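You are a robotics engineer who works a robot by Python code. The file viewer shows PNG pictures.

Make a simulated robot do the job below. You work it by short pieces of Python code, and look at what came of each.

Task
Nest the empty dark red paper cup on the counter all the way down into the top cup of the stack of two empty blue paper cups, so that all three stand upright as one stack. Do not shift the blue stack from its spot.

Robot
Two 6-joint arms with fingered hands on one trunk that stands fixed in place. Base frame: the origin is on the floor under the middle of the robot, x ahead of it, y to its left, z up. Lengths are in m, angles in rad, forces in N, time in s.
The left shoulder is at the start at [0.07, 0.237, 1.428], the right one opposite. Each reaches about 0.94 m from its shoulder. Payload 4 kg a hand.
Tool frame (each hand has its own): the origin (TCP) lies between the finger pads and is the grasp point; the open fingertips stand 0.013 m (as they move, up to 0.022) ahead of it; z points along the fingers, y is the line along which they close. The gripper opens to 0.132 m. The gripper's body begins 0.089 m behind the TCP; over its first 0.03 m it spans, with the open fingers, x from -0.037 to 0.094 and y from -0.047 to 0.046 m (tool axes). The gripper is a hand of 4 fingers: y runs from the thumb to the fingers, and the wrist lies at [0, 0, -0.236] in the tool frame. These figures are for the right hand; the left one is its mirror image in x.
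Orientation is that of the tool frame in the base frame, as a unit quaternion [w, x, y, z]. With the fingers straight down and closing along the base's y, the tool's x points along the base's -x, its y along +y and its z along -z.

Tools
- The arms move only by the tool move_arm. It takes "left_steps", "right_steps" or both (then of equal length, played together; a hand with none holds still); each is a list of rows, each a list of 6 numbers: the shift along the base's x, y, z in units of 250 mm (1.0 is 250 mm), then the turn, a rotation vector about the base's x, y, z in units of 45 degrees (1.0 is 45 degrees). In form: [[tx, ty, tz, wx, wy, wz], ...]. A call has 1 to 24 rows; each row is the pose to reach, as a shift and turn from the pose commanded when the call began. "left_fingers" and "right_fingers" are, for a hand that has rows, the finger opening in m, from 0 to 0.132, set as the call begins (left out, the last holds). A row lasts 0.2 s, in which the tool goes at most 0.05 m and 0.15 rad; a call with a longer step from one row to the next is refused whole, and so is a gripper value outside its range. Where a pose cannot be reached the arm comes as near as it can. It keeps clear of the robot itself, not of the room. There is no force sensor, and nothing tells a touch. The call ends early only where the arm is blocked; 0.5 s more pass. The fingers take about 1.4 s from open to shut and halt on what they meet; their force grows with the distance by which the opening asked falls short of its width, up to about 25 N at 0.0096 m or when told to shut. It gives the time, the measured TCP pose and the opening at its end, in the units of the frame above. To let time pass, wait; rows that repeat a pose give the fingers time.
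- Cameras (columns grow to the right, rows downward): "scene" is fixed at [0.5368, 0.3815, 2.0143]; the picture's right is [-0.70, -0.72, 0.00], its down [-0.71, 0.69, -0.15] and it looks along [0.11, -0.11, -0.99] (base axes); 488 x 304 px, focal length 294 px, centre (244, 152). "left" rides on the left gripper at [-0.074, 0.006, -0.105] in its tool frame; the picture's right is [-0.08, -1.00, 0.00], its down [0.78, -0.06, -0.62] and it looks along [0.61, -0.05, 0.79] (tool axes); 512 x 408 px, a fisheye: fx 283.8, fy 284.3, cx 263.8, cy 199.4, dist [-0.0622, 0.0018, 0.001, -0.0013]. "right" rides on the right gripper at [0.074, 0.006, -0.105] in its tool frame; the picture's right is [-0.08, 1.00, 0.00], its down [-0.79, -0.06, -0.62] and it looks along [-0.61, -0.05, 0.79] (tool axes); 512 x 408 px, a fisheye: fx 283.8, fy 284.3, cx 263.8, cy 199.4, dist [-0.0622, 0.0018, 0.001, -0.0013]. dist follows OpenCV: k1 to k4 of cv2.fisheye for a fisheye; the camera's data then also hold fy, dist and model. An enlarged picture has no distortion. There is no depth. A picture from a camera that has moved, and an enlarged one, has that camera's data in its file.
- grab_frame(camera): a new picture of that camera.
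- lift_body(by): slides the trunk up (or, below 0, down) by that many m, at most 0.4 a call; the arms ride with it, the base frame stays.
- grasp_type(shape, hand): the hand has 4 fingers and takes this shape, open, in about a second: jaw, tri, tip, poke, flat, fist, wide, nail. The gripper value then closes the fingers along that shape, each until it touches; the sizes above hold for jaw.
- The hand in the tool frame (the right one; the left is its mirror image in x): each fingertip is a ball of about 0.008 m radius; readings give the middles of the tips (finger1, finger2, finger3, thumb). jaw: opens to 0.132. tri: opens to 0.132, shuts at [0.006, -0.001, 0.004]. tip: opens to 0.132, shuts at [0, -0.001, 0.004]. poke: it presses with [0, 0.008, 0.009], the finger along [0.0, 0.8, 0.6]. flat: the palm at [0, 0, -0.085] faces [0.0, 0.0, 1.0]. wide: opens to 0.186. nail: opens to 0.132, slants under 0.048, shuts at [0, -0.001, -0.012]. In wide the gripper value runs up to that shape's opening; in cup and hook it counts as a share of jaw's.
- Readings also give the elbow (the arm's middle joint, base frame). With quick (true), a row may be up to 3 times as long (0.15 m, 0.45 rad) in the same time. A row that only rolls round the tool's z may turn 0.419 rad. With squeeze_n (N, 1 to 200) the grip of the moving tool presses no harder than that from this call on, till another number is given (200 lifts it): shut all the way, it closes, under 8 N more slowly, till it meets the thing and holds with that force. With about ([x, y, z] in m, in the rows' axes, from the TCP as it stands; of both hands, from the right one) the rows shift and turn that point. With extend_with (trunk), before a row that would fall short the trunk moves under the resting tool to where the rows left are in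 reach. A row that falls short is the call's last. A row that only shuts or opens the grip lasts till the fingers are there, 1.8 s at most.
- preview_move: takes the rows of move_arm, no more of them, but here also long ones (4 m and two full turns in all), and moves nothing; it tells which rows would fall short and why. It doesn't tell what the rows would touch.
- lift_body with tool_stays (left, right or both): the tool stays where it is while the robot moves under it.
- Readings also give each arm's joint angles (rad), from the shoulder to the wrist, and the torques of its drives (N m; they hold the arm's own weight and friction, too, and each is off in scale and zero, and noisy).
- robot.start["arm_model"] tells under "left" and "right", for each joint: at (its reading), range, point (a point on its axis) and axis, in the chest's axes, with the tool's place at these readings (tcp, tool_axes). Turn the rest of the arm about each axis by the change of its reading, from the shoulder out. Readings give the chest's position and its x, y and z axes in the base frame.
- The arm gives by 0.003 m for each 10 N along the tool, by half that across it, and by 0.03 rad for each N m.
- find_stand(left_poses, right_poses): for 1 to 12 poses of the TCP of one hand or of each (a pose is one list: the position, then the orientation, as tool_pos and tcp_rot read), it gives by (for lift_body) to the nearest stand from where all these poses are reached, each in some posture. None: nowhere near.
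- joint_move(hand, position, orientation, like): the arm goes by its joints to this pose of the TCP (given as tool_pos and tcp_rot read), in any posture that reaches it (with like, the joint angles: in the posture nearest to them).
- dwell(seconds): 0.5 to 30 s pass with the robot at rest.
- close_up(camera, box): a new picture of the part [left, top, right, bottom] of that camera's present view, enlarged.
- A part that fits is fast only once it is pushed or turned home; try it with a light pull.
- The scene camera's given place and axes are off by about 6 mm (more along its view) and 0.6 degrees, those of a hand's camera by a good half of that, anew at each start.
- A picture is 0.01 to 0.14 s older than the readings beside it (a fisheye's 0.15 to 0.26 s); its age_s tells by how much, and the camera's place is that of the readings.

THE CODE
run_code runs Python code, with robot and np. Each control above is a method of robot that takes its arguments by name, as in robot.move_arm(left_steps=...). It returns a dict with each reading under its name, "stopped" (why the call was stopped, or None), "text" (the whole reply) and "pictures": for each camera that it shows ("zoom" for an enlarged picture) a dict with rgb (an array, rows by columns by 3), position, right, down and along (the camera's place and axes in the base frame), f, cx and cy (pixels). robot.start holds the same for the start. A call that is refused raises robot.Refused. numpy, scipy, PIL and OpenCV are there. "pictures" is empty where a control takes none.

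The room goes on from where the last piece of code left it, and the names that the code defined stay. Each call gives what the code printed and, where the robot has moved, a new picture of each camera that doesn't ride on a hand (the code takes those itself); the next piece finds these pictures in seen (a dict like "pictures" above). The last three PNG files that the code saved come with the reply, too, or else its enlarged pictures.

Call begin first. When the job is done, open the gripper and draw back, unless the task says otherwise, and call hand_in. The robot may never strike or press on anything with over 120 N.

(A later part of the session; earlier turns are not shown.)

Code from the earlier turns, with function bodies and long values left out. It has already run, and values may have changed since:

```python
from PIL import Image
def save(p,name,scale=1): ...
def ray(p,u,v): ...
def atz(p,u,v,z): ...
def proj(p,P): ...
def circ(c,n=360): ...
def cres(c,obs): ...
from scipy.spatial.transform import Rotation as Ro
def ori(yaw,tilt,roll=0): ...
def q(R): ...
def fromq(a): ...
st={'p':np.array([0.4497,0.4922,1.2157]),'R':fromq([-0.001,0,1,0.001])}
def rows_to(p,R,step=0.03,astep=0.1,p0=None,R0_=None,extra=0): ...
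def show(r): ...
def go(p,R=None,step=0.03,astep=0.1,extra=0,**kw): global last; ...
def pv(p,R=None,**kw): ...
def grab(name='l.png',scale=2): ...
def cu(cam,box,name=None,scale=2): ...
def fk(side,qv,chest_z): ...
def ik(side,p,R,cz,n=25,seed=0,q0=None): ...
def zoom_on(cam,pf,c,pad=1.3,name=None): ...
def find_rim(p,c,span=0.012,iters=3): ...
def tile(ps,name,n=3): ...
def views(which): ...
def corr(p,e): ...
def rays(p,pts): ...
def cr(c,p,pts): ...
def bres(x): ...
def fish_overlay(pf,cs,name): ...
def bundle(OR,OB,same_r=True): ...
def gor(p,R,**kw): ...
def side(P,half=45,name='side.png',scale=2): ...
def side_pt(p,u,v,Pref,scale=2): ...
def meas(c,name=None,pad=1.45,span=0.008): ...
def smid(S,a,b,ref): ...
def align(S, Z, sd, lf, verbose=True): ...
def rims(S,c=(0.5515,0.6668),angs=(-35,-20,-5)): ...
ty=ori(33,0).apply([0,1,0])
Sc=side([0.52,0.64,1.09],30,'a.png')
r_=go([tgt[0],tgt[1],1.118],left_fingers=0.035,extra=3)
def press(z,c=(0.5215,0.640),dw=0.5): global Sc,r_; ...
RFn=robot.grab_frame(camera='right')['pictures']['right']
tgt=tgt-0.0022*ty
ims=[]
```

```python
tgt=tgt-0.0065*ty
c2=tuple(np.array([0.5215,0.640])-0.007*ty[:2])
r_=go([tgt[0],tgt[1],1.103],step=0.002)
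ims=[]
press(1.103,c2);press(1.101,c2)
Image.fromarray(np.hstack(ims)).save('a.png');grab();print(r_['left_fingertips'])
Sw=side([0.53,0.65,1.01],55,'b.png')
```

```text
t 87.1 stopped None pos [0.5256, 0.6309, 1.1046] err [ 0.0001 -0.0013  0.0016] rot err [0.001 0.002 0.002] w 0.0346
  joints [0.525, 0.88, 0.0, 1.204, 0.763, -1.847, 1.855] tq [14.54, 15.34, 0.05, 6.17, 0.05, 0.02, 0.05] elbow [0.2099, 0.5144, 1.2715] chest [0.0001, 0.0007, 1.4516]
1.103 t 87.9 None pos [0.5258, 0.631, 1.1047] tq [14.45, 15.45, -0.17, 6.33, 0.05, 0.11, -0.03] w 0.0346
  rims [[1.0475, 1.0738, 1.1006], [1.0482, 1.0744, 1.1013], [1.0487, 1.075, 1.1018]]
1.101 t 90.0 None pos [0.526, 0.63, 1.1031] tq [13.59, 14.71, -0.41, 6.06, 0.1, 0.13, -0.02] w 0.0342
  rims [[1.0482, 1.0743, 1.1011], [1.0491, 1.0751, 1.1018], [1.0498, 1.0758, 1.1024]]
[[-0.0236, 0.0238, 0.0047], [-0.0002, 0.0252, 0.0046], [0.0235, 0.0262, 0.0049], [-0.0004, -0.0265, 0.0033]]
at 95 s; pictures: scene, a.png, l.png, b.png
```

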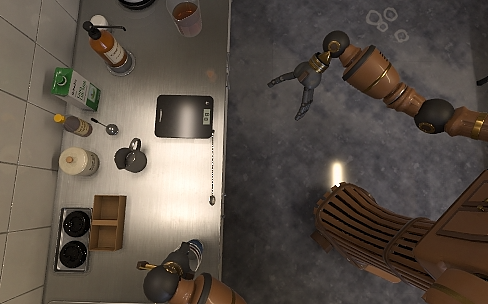

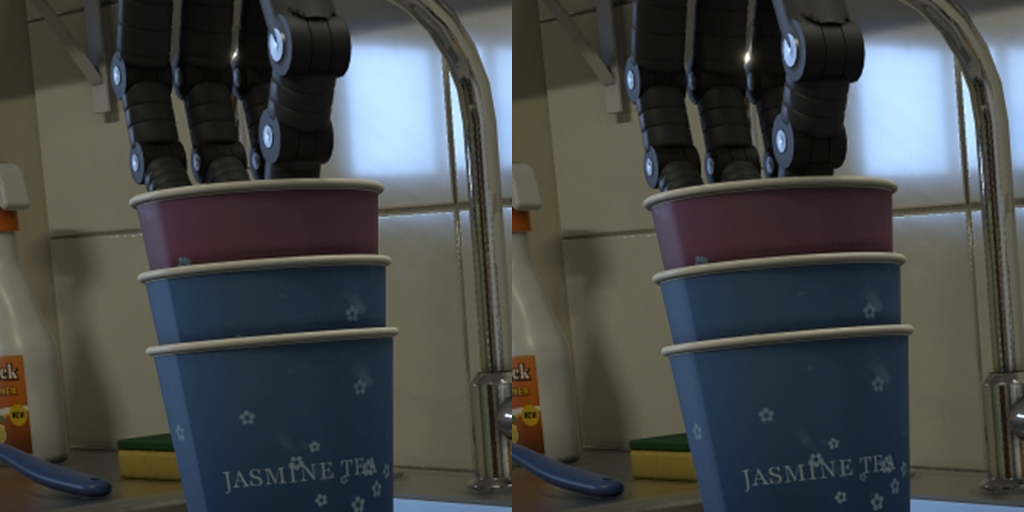

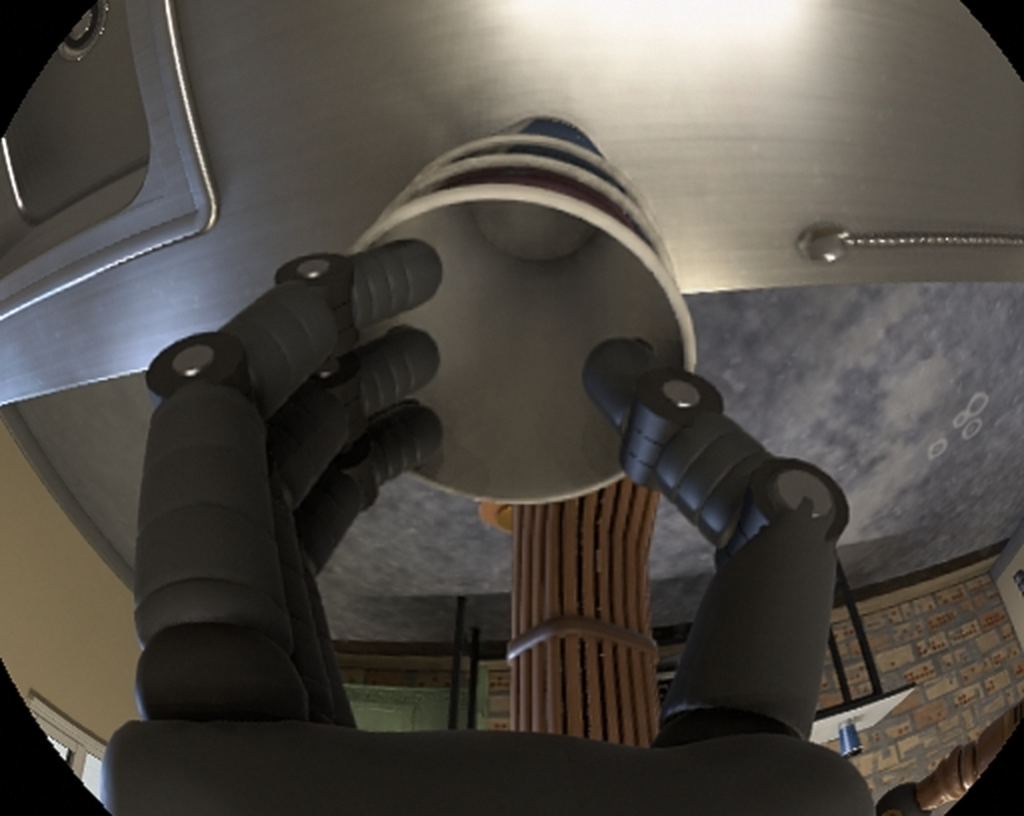

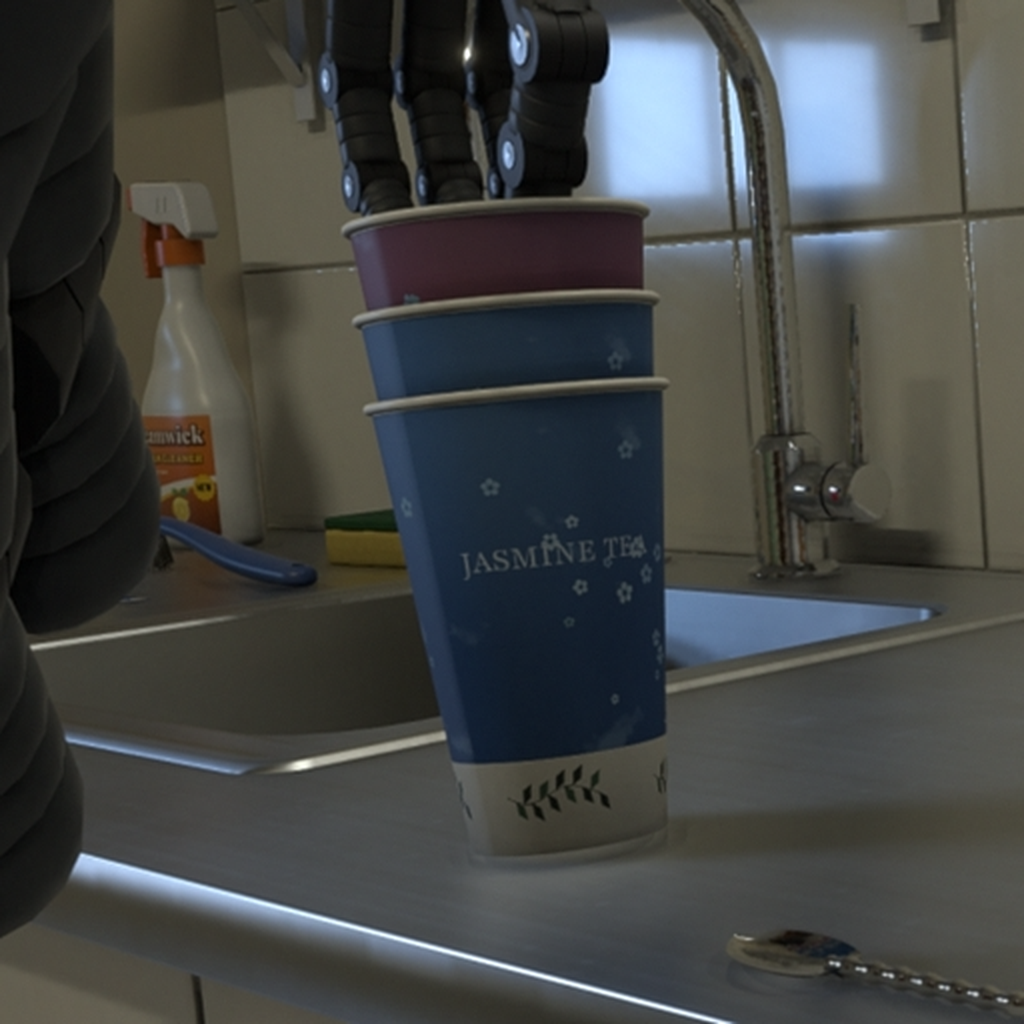

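```python
Zc=cu('left',[130,40,410,280],'b.png')
for a,b in [((341,231),(650,209)),((352,322),(660,297)),((362,411),(669,383)),((470,843),(667,827))]: print(smid(Sw,a,b,[0.526,0.63,1.0]).round(4))
print(r_['left_tool_pos'],r_['left_tcp_rot'],st['p'])
```

```text
[0.5268 0.6302 1.1005]
[0.5274 0.6303 1.0738]
[0.5279 0.6304 1.0475]
[0.5312 0.631  0.9117]
[0.526, 0.63, 1.1031] [-0.002, -0.285, 0.958, 0.002] [0.52553836 0.63220357 1.101     ]
at 98 s; pictures: b.png
```

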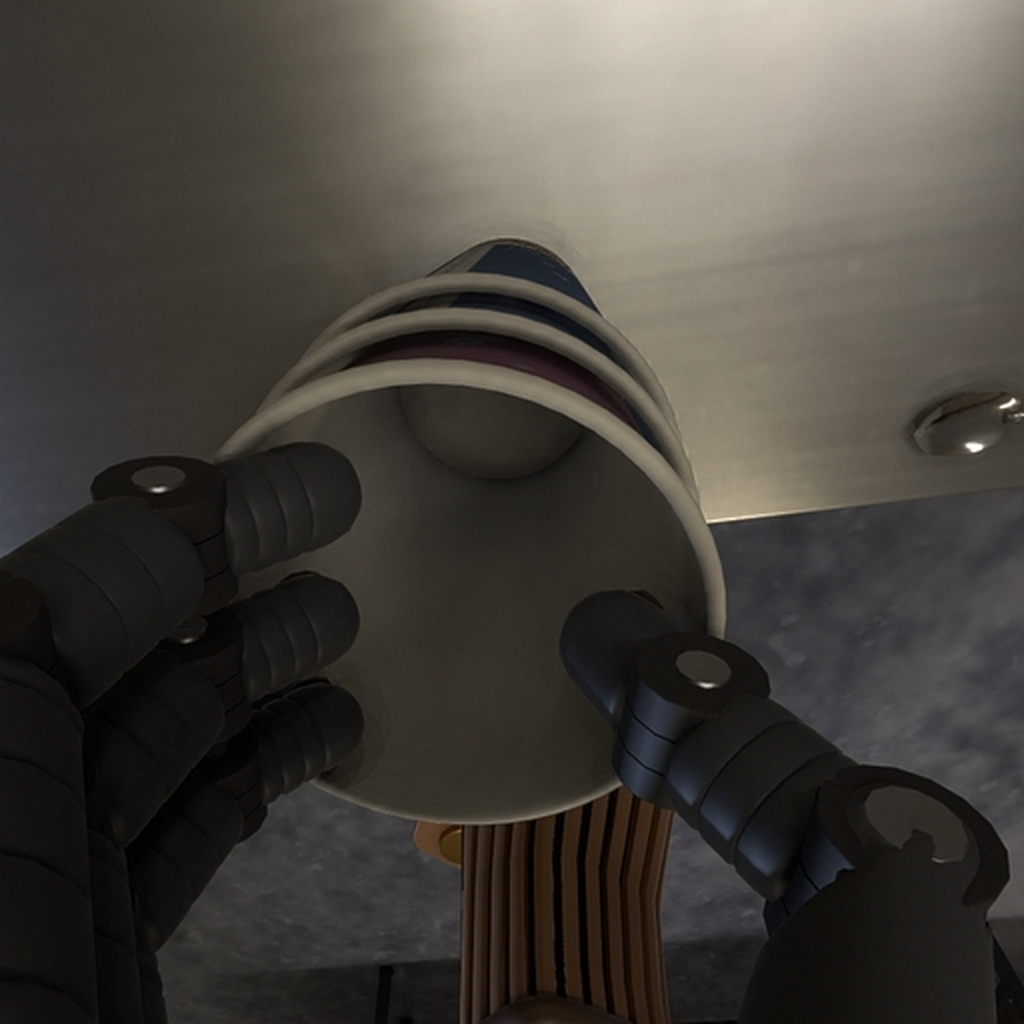

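```python
Pe=np.array([0.526,0.6315,0.910])+0.017*ty
dR=Ro.from_rotvec(np.cross(ty,[0,0,1])*np.radians(4.0))
pn=Pe+dR.apply(st['p']-Pe);print(pn)
r_=go(pn,dR*st['R'],step=0.0025);r_=robot.dwell(seconds=0.5);show(r_)
Sw=side([0.53,0.65,1.01],55,'a.png');Zc=cu('left',[130,40,410,280],'b.png')
```

```text
[0.53277341 0.62106256 1.09940757]
t 103.9 stopped None pos [0.5319, 0.6185, 1.1012] err [-0.0009 -0.0026  0.0018] rot err [0.001 0.    0.   ] w 0.0342
  joints [0.552, 0.817, 0.0, 1.222, 0.635, -1.888, 1.862] tq [14.45, 14.01, 0.37, 6.5, 0.05, 0.15, -0.02] elbow [0.2258, 0.4977, 1.262] chest [0.0, 0.0004, 1.4516]
t 105.0 stopped None pos [0.5318, 0.6185, 1.1011] err [-0.001  -0.0026  0.0017] rot err [0.001 0.    0.   ] w 0.0336
  joints [0.552, 0.819, 0.0, 1.222, 0.635, -1.888, 1.862] tq [14.39, 14.02, 0.13, 6.17, -0.03, 0.12, -0.03] elbow [0.2258, 0.4977, 1.262] chest [0.0, 0.0004, 1.4516]
at 109 s; pictures: scene, a.png, b.png
```

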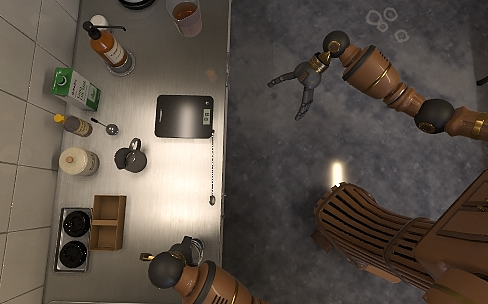

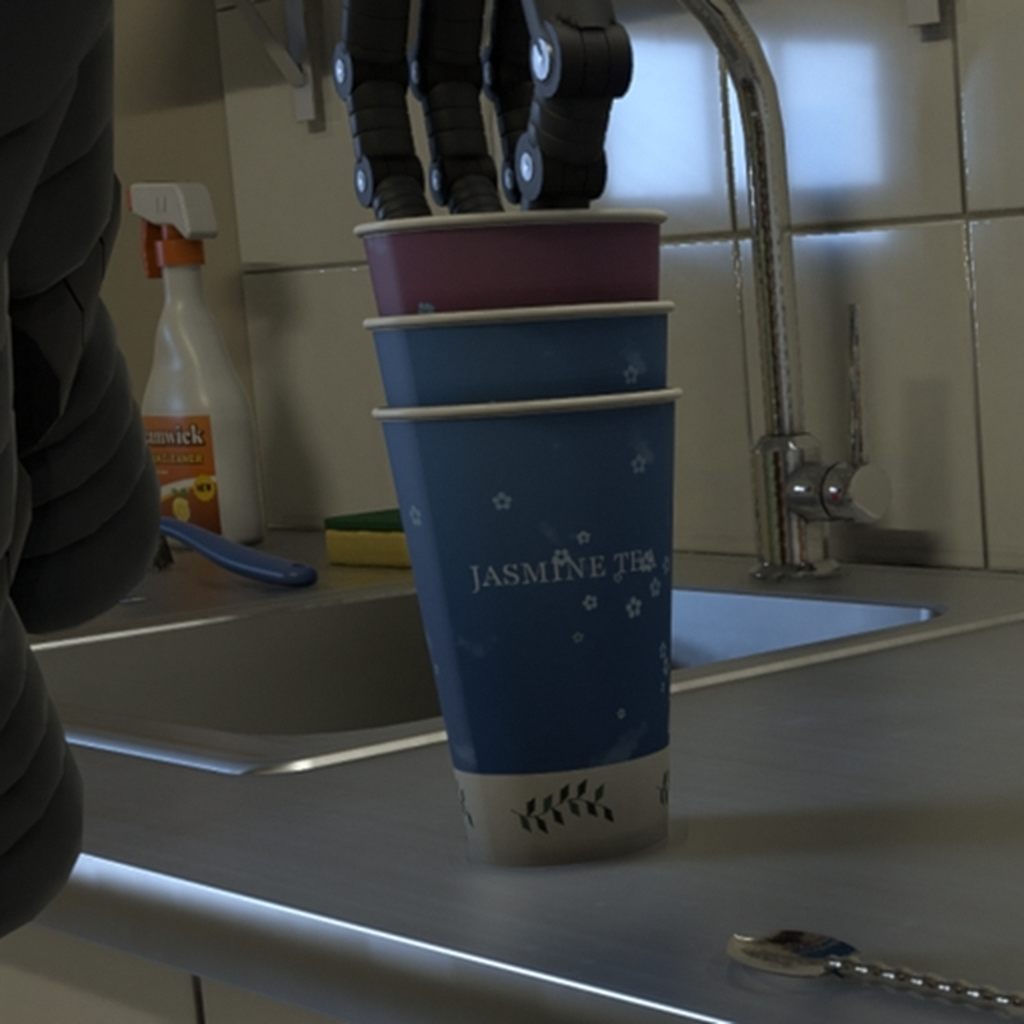

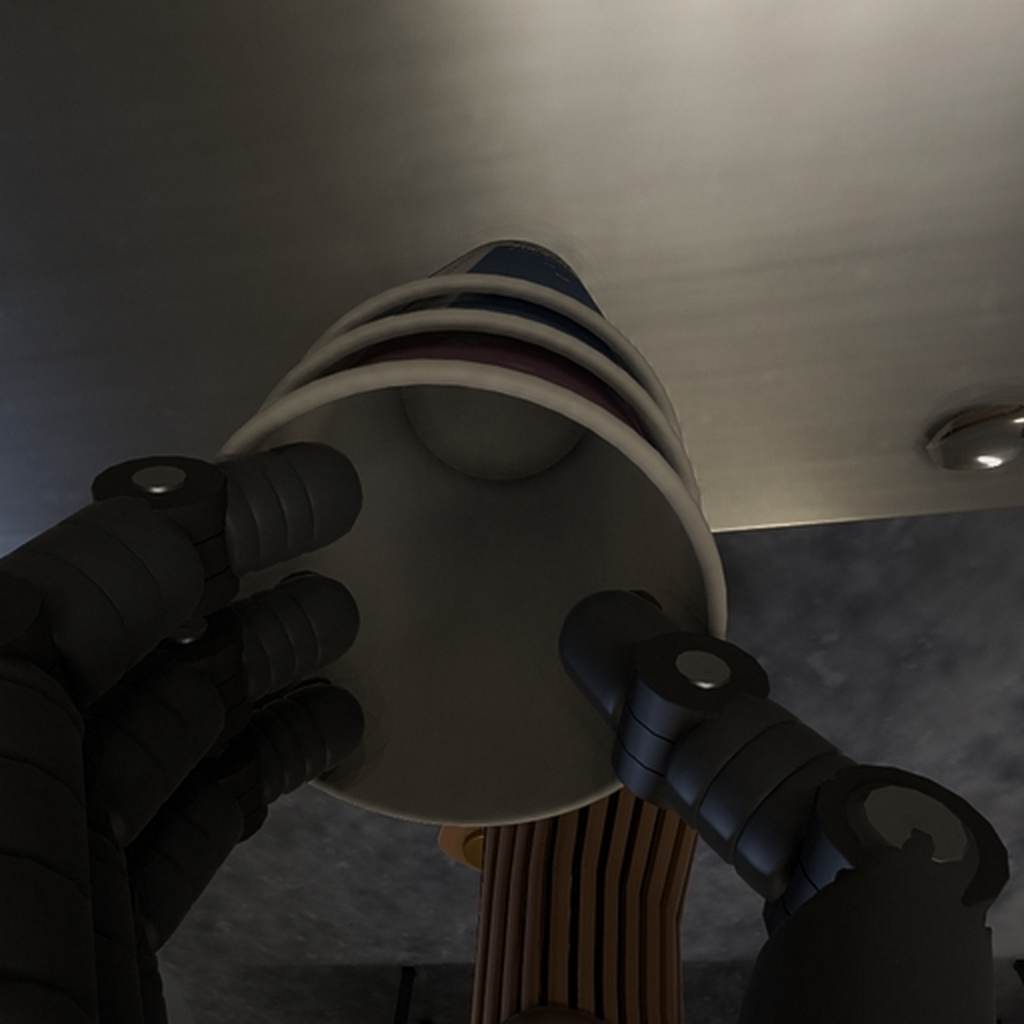

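```python
home=np.array([0.5503,0.6663])   # TCP reading at which the stack is on its spot (first guess)
cur=np.array(r_['left_tool_pos'][:2]);dv=home-cur;print(dv)
u_=dv/np.linalg.norm(dv)
r_=go(st['p']+np.r_[u_*0.012,0.0003],step=0.0015);r_=robot.dwell(seconds=0.5);show(r_)
Sw=side([0.53,0.65,1.01],55,'a.png');Zc=cu('left',[130,40,410,280],'b.png')
```

```text
[0.0185 0.0478]
t 114.6 stopped None pos [0.536, 0.6311, 1.1006] err [-0.0011 -0.0012  0.0009] rot err [0.001 0.    0.   ] w 0.0336
  joints [0.588, 0.813, 0.0, 1.161, 0.609, -1.873, 1.82] tq [15.1, 12.99, -0.28, 6.43, 0.08, -0.02, 0.06] elbow [0.2337, 0.4987, 1.2638] chest [0.0, 0.0005, 1.4516]
t 115.8 stopped None pos [0.5361, 0.6306, 1.1009] err [-0.001  -0.0017  0.0012] rot err [0.001 0.    0.   ] w 0.0338
  joints [0.588, 0.813, 0.0, 1.162, 0.609, -1.874, 1.822] tq [14.76, 13.42, -0.13, 5.96, -0.01, 0.16, -0.05] elbow [0.2337, 0.4987, 1.2638] chest [0.0, 0.0005, 1.4516]
at 119 s; pictures: scene, a.png, b.png
```

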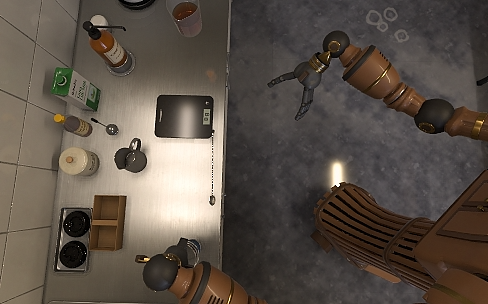

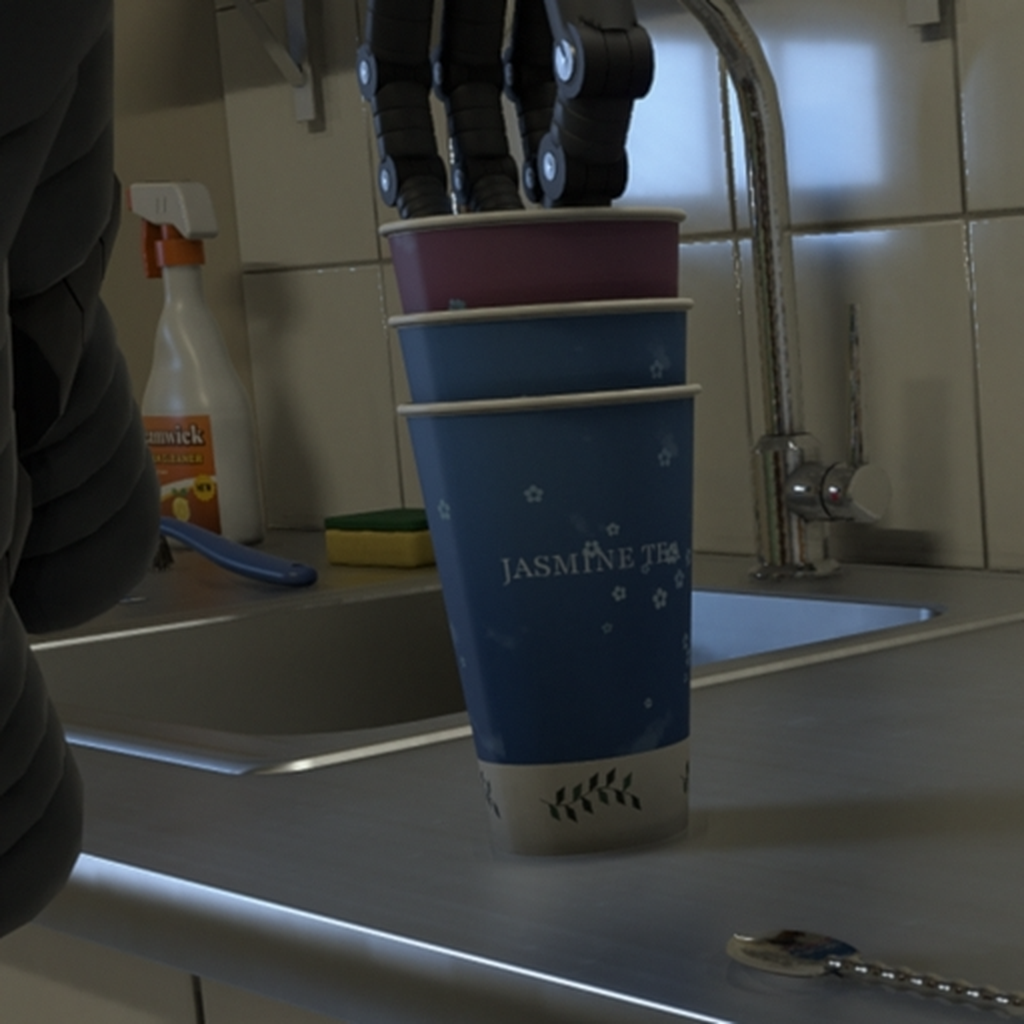

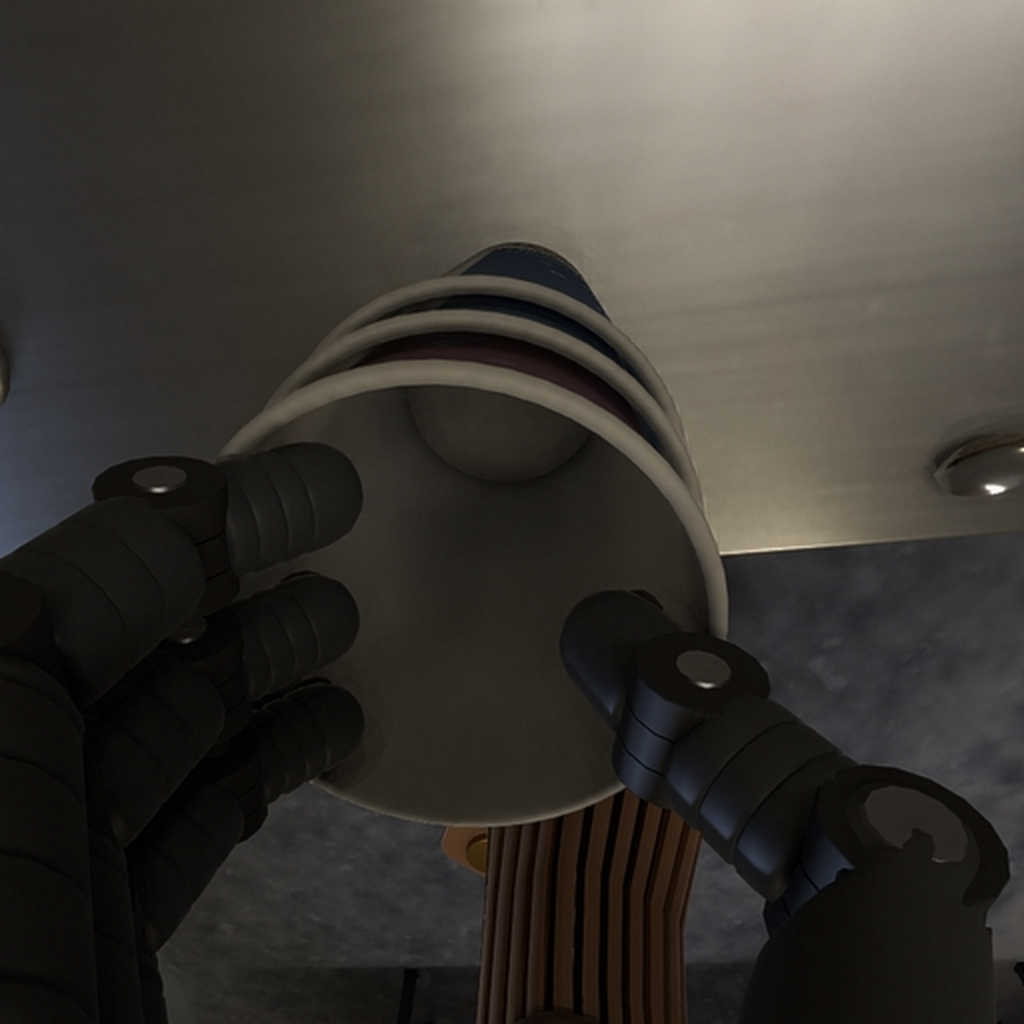

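```python
r_=go(st['p']+np.r_[u_*0.020,0.0],step=0.0015);r_=robot.dwell(seconds=0.5);show(r_)
Sw=side([0.53,0.65,1.01],55,'a.png');Zc=cu('left',[130,40,410,280],'b.png')
```

```text
t 125.9 stopped None pos [0.5443, 0.6481, 1.1016] err [-0.     -0.0028  0.0019] rot err [0.001 0.    0.   ] w 0.0336
  joints [0.658, 0.801, 0.0, 1.052, 0.557, -1.845, 1.751] tq [15.19, 12.77, -0.02, 6.54, 0.02, 0.12, 0.0] elbow [0.2455, 0.4946, 1.2752] chest [0.0, 0.0004, 1.4516]
t 126.9 stopped None pos [0.5441, 0.6482, 1.1016] err [-0.0002 -0.0027  0.0019] rot err [0.001 0.    0.002] w 0.0339
  joints [0.656, 0.801, 0.0, 1.052, 0.555, -1.845, 1.752] tq [15.05, 13.11, -0.12, 6.17, 0.05, 0.14, -0.07] elbow [0.2455, 0.4946, 1.2752] chest [-0.0001, 0.0004, 1.4516]
at 130 s; pictures: scene, a.png, b.png
```

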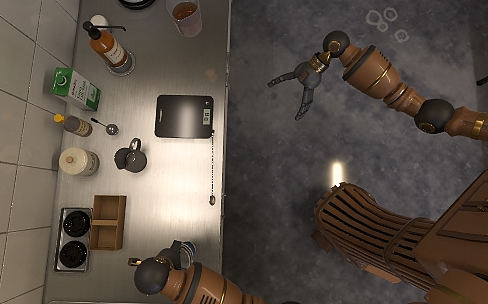

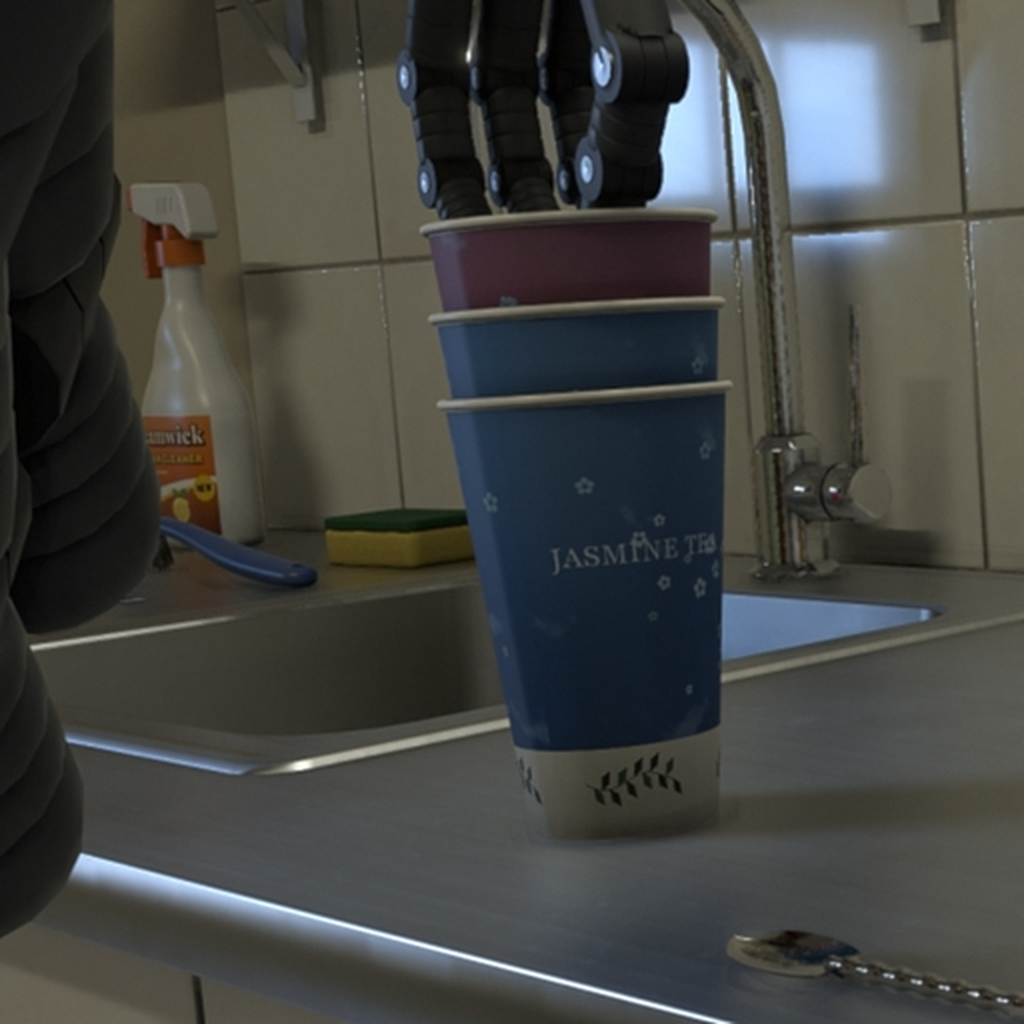

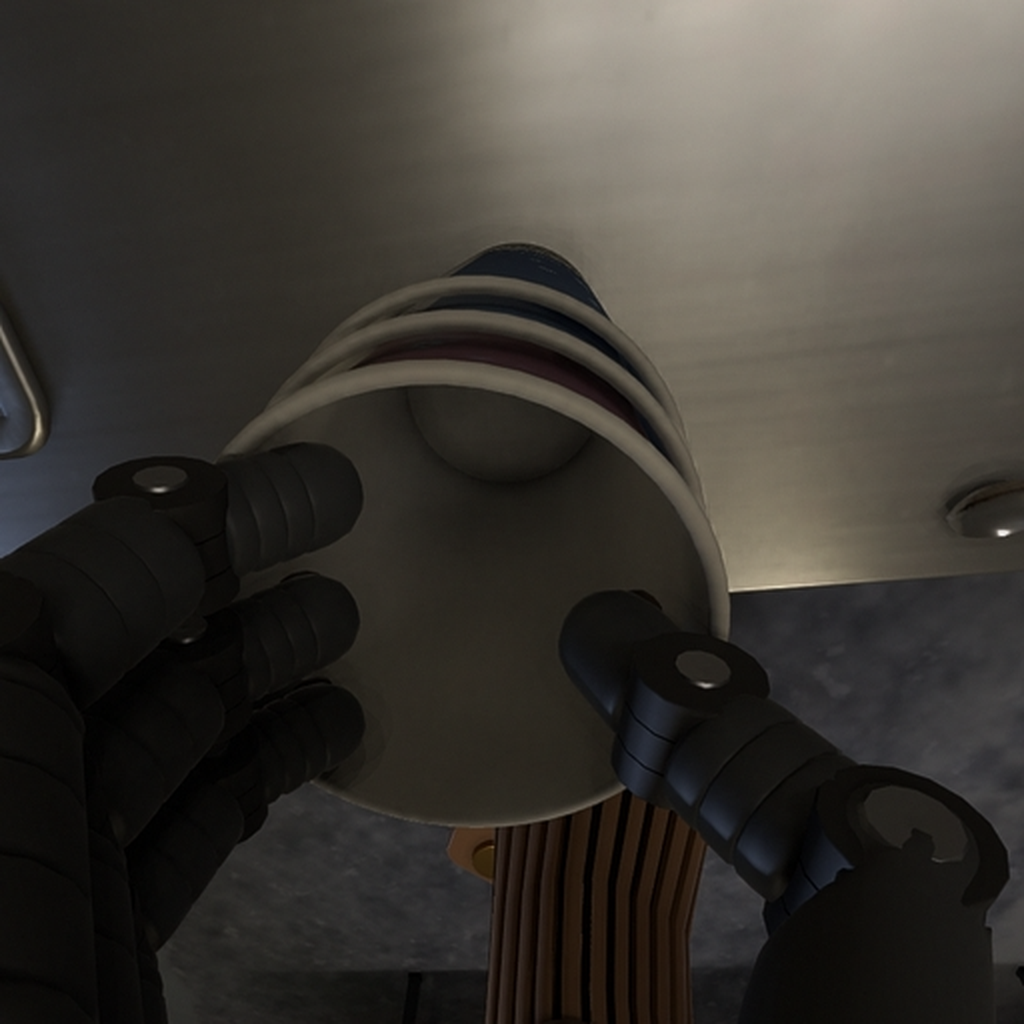

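```python
cur=np.array(r_['left_tool_pos'][:2]);dv=home+[0.0,0.001]-cur;print(dv)
r_=go(st['p']+np.r_[dv,0.0],Ro.from_euler('z',-16,degrees=True)*st['R'],step=0.0015,extra=1)
Sw=side([0.53,0.65,1.01],55,'a.png');Zc=cu('left',[130,40,410,280],'b.png')
```

```text
[0.0062 0.0191]
t 137.4 stopped None pos [0.551, 0.6694, 1.1014] err [ 0.0005 -0.0006  0.0017] rot err [0.002 0.006 0.005] w 0.0337
  joints [0.714, 0.798, 0.0, 0.956, 0.515, -1.796, 1.417] tq [15.42, 12.57, -0.43, 6.76, 0.08, 0.08, 0.01] elbow [0.2564, 0.4938, 1.2818] chest [0.0001, 0.0004, 1.4516]
at 141 s; pictures: scene, a.png, b.png
```

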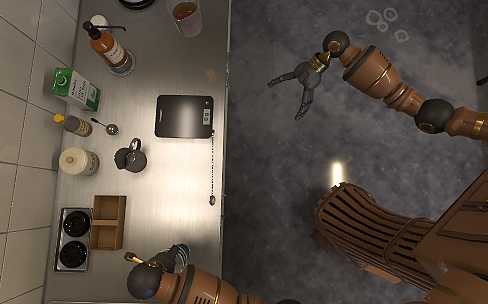

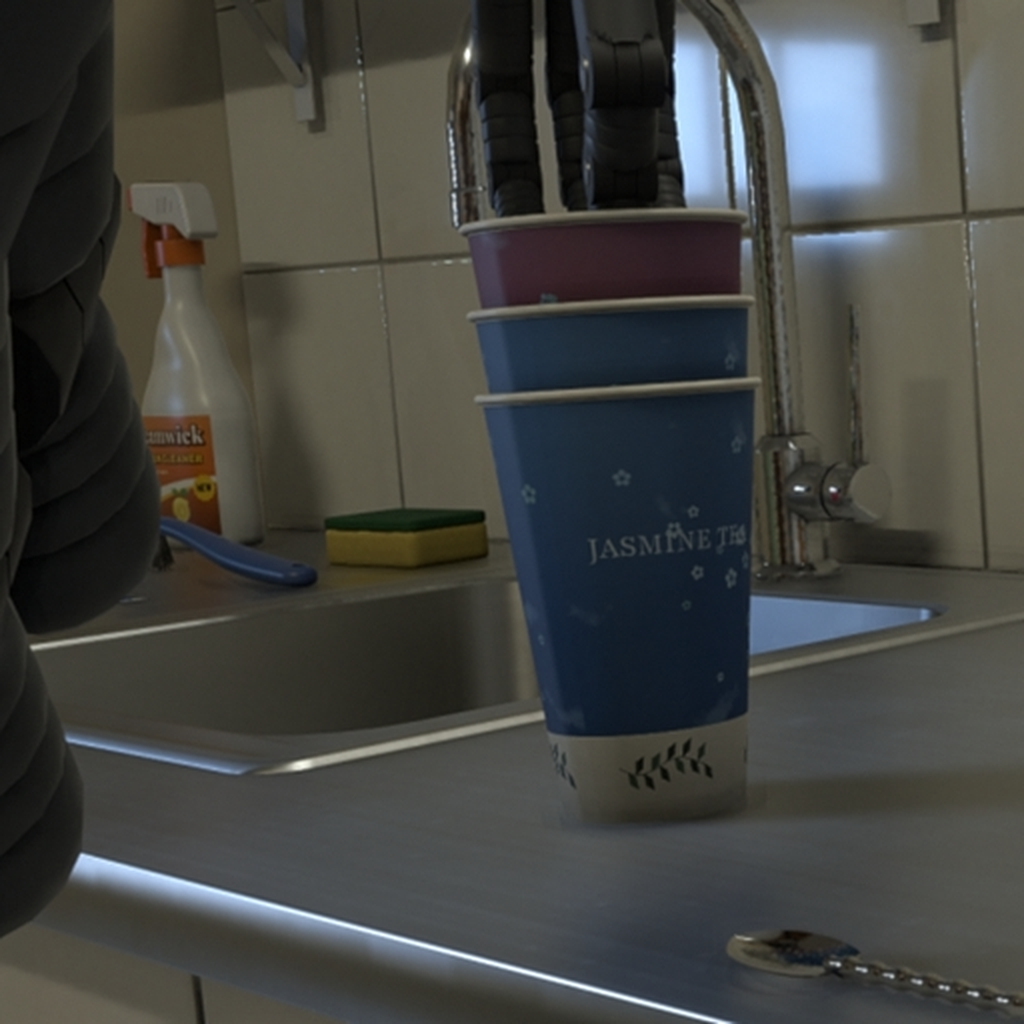

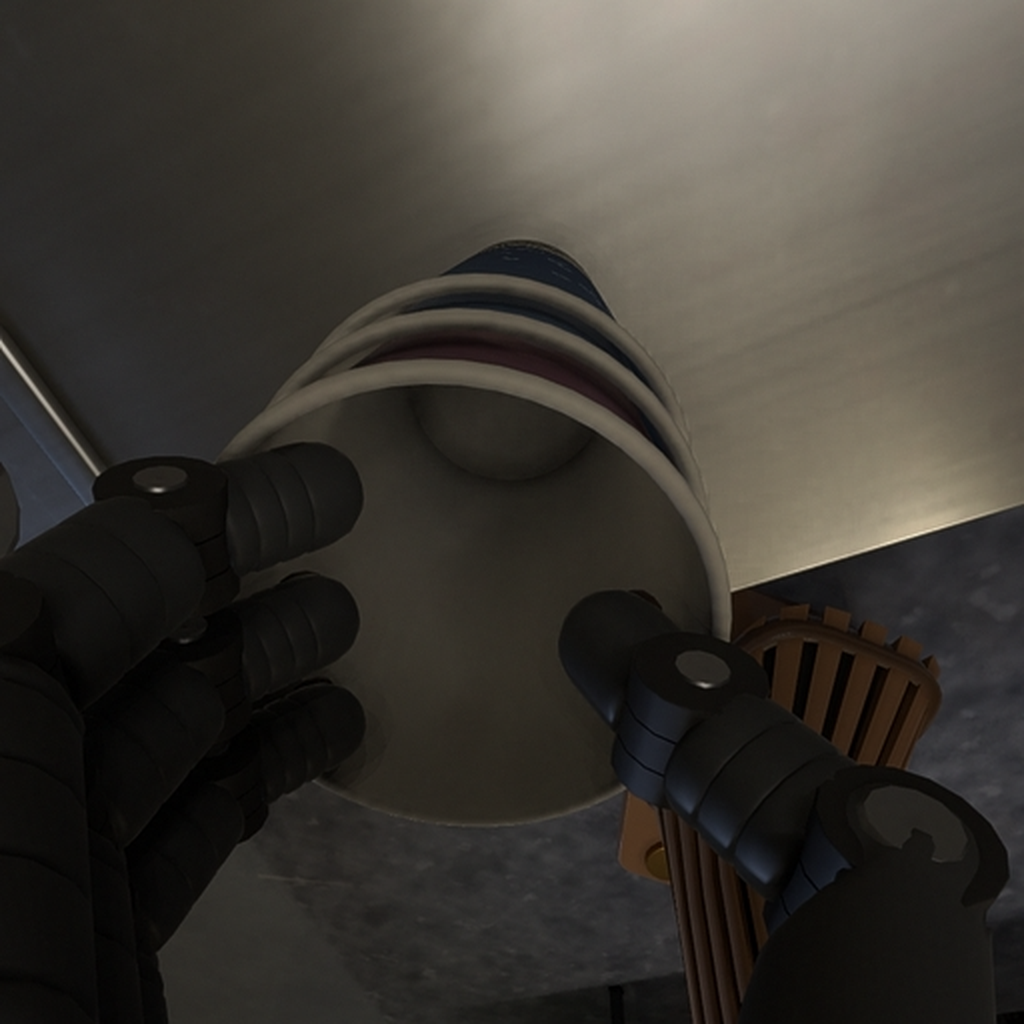

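```python
for a,b in [((459,230),(748,217)),((467,317),(754,301)),((474,400),(761,382)),((562,808),(747,797))]: print(smid(Sw,a,b,[0.551,0.667,1.0]).round(4))
tgt=st['p'].copy()+[0,-0.001,0];z0=st['p'][2];c3=(0.5515,0.667)
ims=[]
press(z0-0.0015,c3,dw=0);press(z0-0.003,c3,dw=0)
Image.fromarray(np.hstack(ims)).save('a.png');Zc=cu('left',[130,40,410,280],'b.png');print(r_['left_fingertips'])
```

```text
[0.5523 0.6672 1.0993]
[0.5522 0.6672 1.0724]
[0.5522 0.6672 1.0464]
[0.5524 0.6672 0.9123]
1.0982075727484646 t 145.5 None pos [0.5509, 0.6678, 1.1002] tq [15.38, 11.87, -0.2, 6.2, 0.1, 0.12, -0.02] w 0.0336
  rims [[1.0452, 1.0711, 1.0977], [1.0455, 1.0715, 1.098], [1.0459, 1.0717, 1.0981]]
1.0967075727484648 t 147.5 None pos [0.5504, 0.6677, 1.099] tq [14.55, 12.26, -0.18, 6.17, 0.12, 0.14, -0.03] w 0.0336
  rims [[1.0446, 1.0706, 1.0971], [1.045, 1.0708, 1.0973], [1.0452, 1.0711, 1.0975]]
[[-0.0236, 0.0238, 0.0047], [-0.0002, 0.0252, 0.0046], [0.0231, 0.0238, 0.0047], [0.0002, -0.0262, 0.0036]]
at 150 s; pictures: scene, a.png, b.png
```

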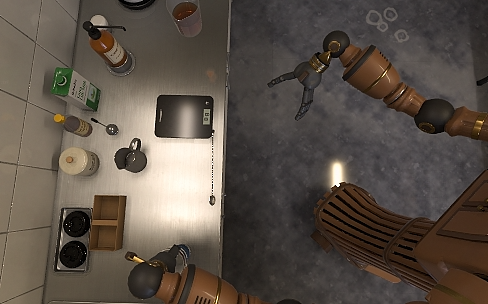

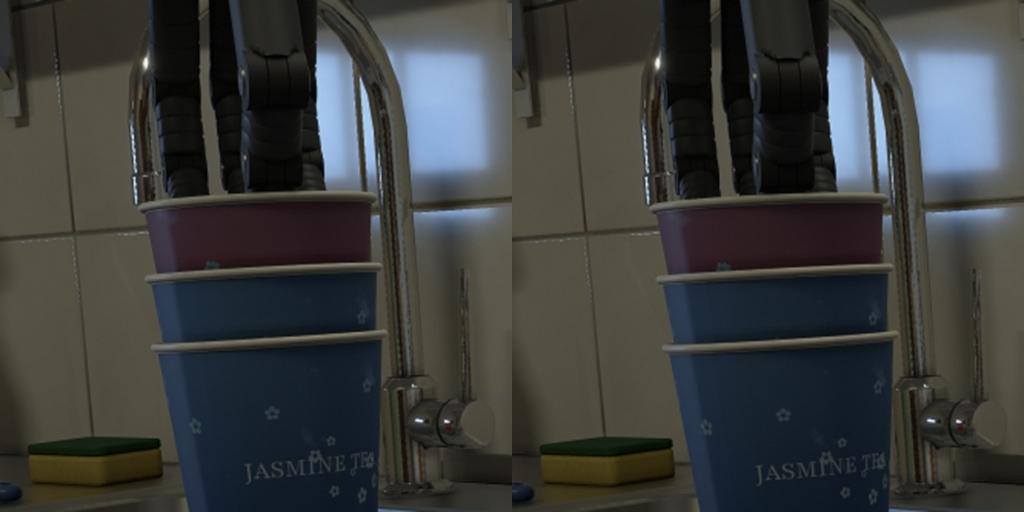

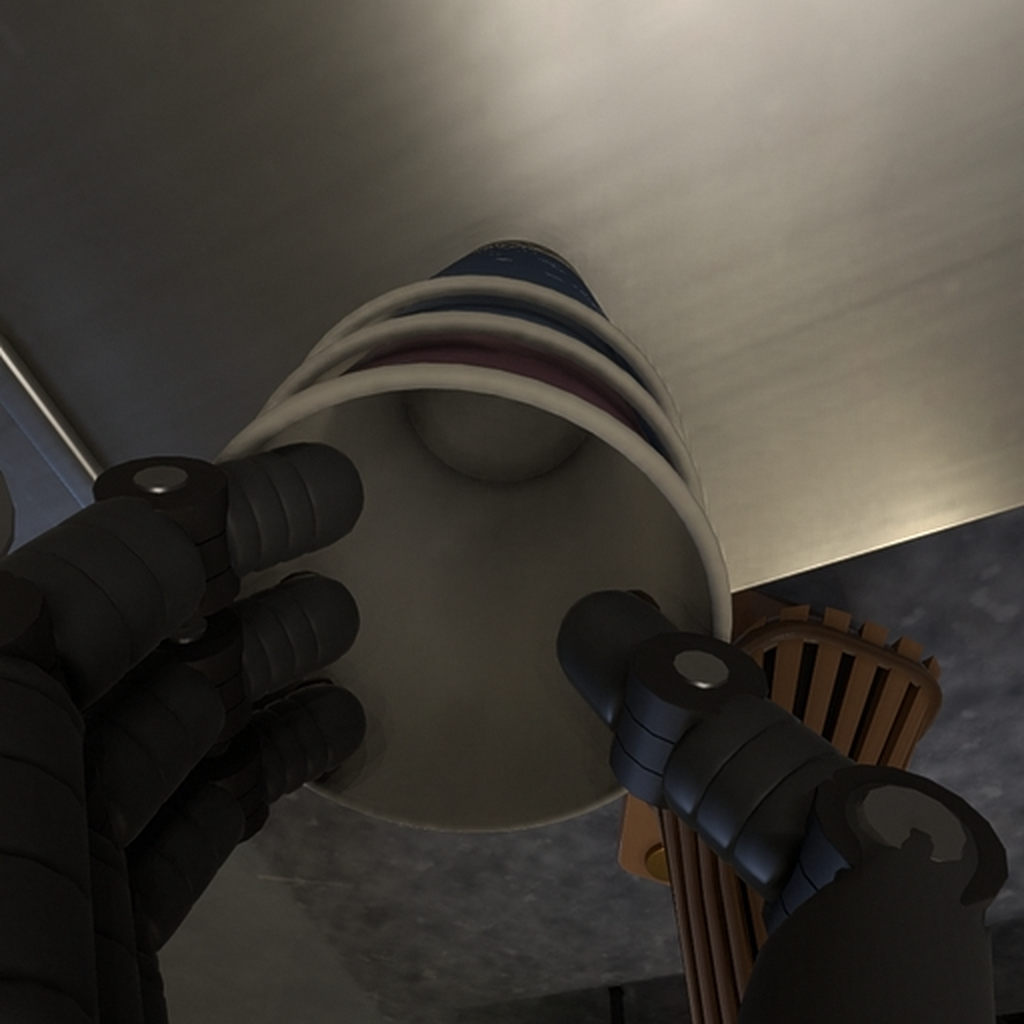

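```python
ims=[]
press(z0-0.0045,c3,dw=0);press(z0-0.006,c3,dw=0)
Image.fromarray(np.hstack(ims)).save('a.png');Zc=cu('left',[130,40,410,280],'b.png');print(r_['left_fingertips'])
```

```text
1.0952075727484647 t 154.4 None pos [0.5504, 0.6672, 1.0973] tq [15.2, 12.09, -0.4, 6.19, 0.05, 0.15, -0.05] w 0.0336
  rims [[1.044, 1.0698, 1.0964], [1.0442, 1.0701, 1.0966], [1.0445, 1.0701, 1.0965]]
1.0937075727484646 t 156.4 None pos [0.5509, 0.6675, 1.0968] tq [13.69, 11.53, -0.17, 5.39, 0.08, 0.01, -0.05] w 0.0336
  rims [[1.0441, 1.0699, 1.0964], [1.0443, 1.0701, 1.0967], [1.0445, 1.0702, 1.0965]]
[[-0.0236, 0.0238, 0.0047], [-0.0002, 0.0252, 0.0046], [0.0231, 0.0238, 0.0047], [0.0002, -0.0262, 0.0036]]
at 159 s; pictures: scene, a.png, b.png
```

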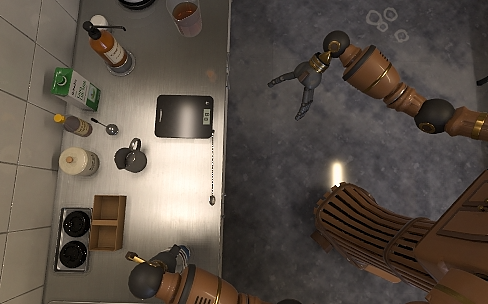

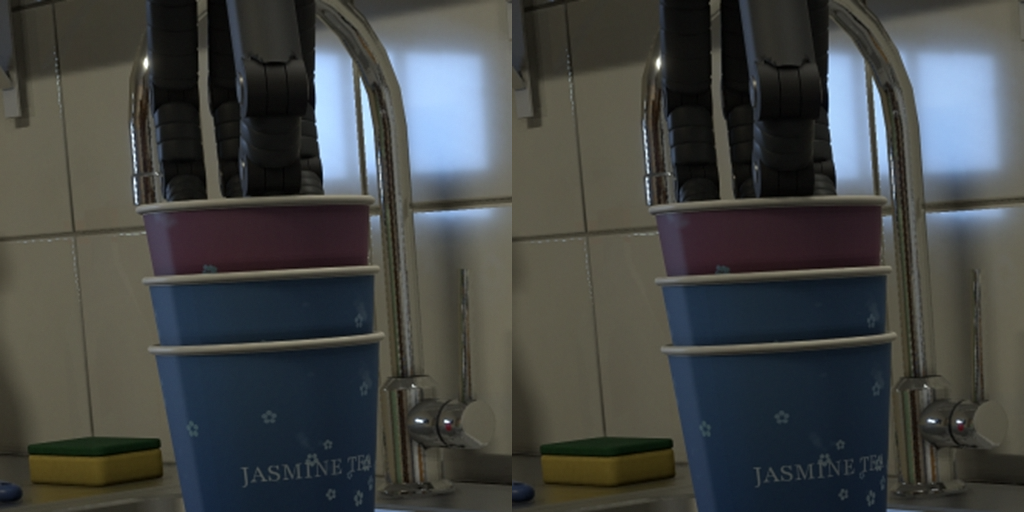

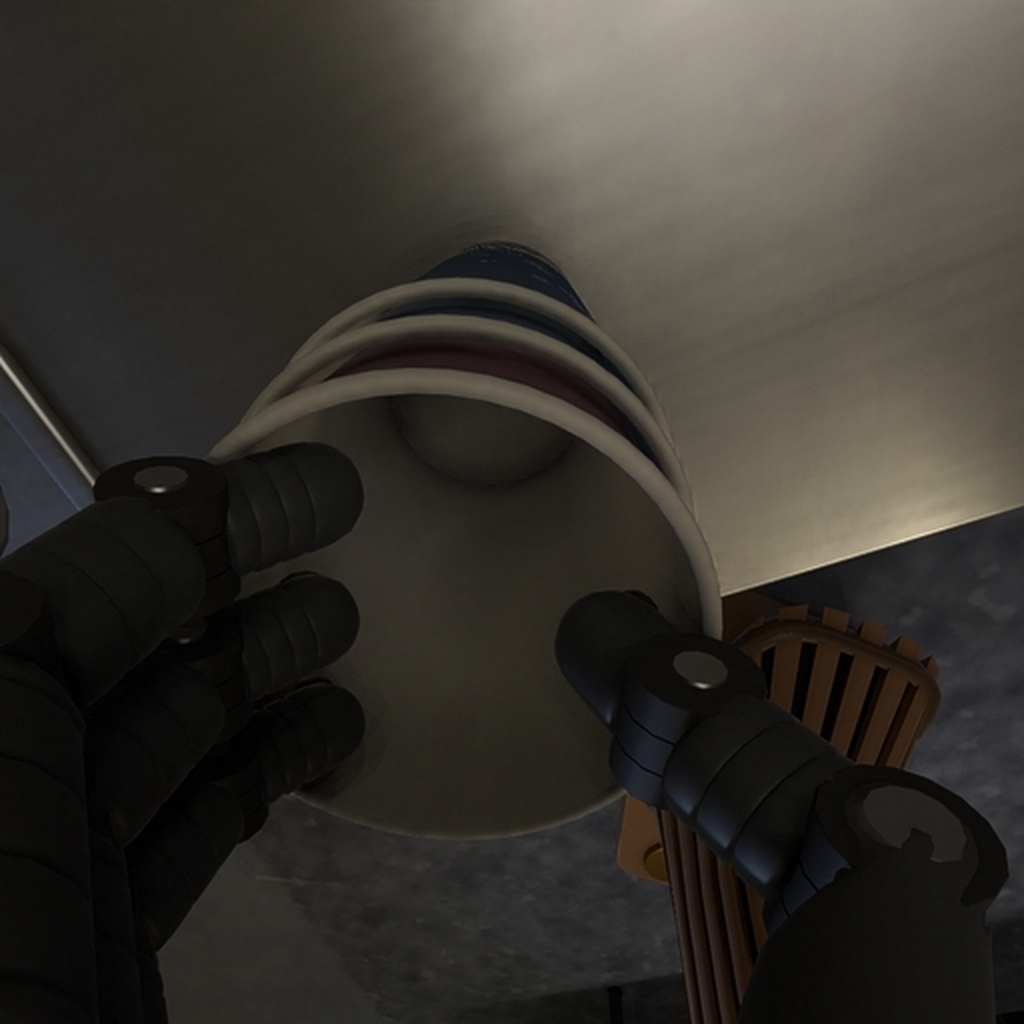

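```python
ims=[]
press(z0-0.0075,c3,dw=0);press(z0-0.009,c3,dw=0)
Image.fromarray(np.hstack(ims)).save('a.png');Zc=cu('left',[130,40,410,280],'b.png');print(r_['left_fingertips'])
```

```text
1.0922075727484646 t 163.7 None pos [0.5509, 0.6669, 1.0961] tq [13.61, 10.97, -0.31, 5.09, 0.05, 0.19, -0.01] w 0.0335
  rims [[1.0441, 1.0699, 1.0964], [1.0443, 1.07, 1.0964], [1.0444, 1.0702, 1.0963]]
1.0907075727484647 t 165.4 None pos [0.5514, 0.667, 1.0958] tq [12.48, 10.39, -0.14, 5.14, -0.02, 0.12, -0.01] w 0.0331
  rims [[1.0438, 1.0696, 1.0961], [1.044, 1.0697, 1.0961], [1.0441, 1.0699, 1.096]]
[[-0.0236, 0.0238, 0.0047], [-0.0002, 0.0252, 0.0046], [0.0226, 0.0246, 0.0055], [0.0002, -0.0262, 0.0036]]
at 168 s; pictures: scene, a.png, b.png
```

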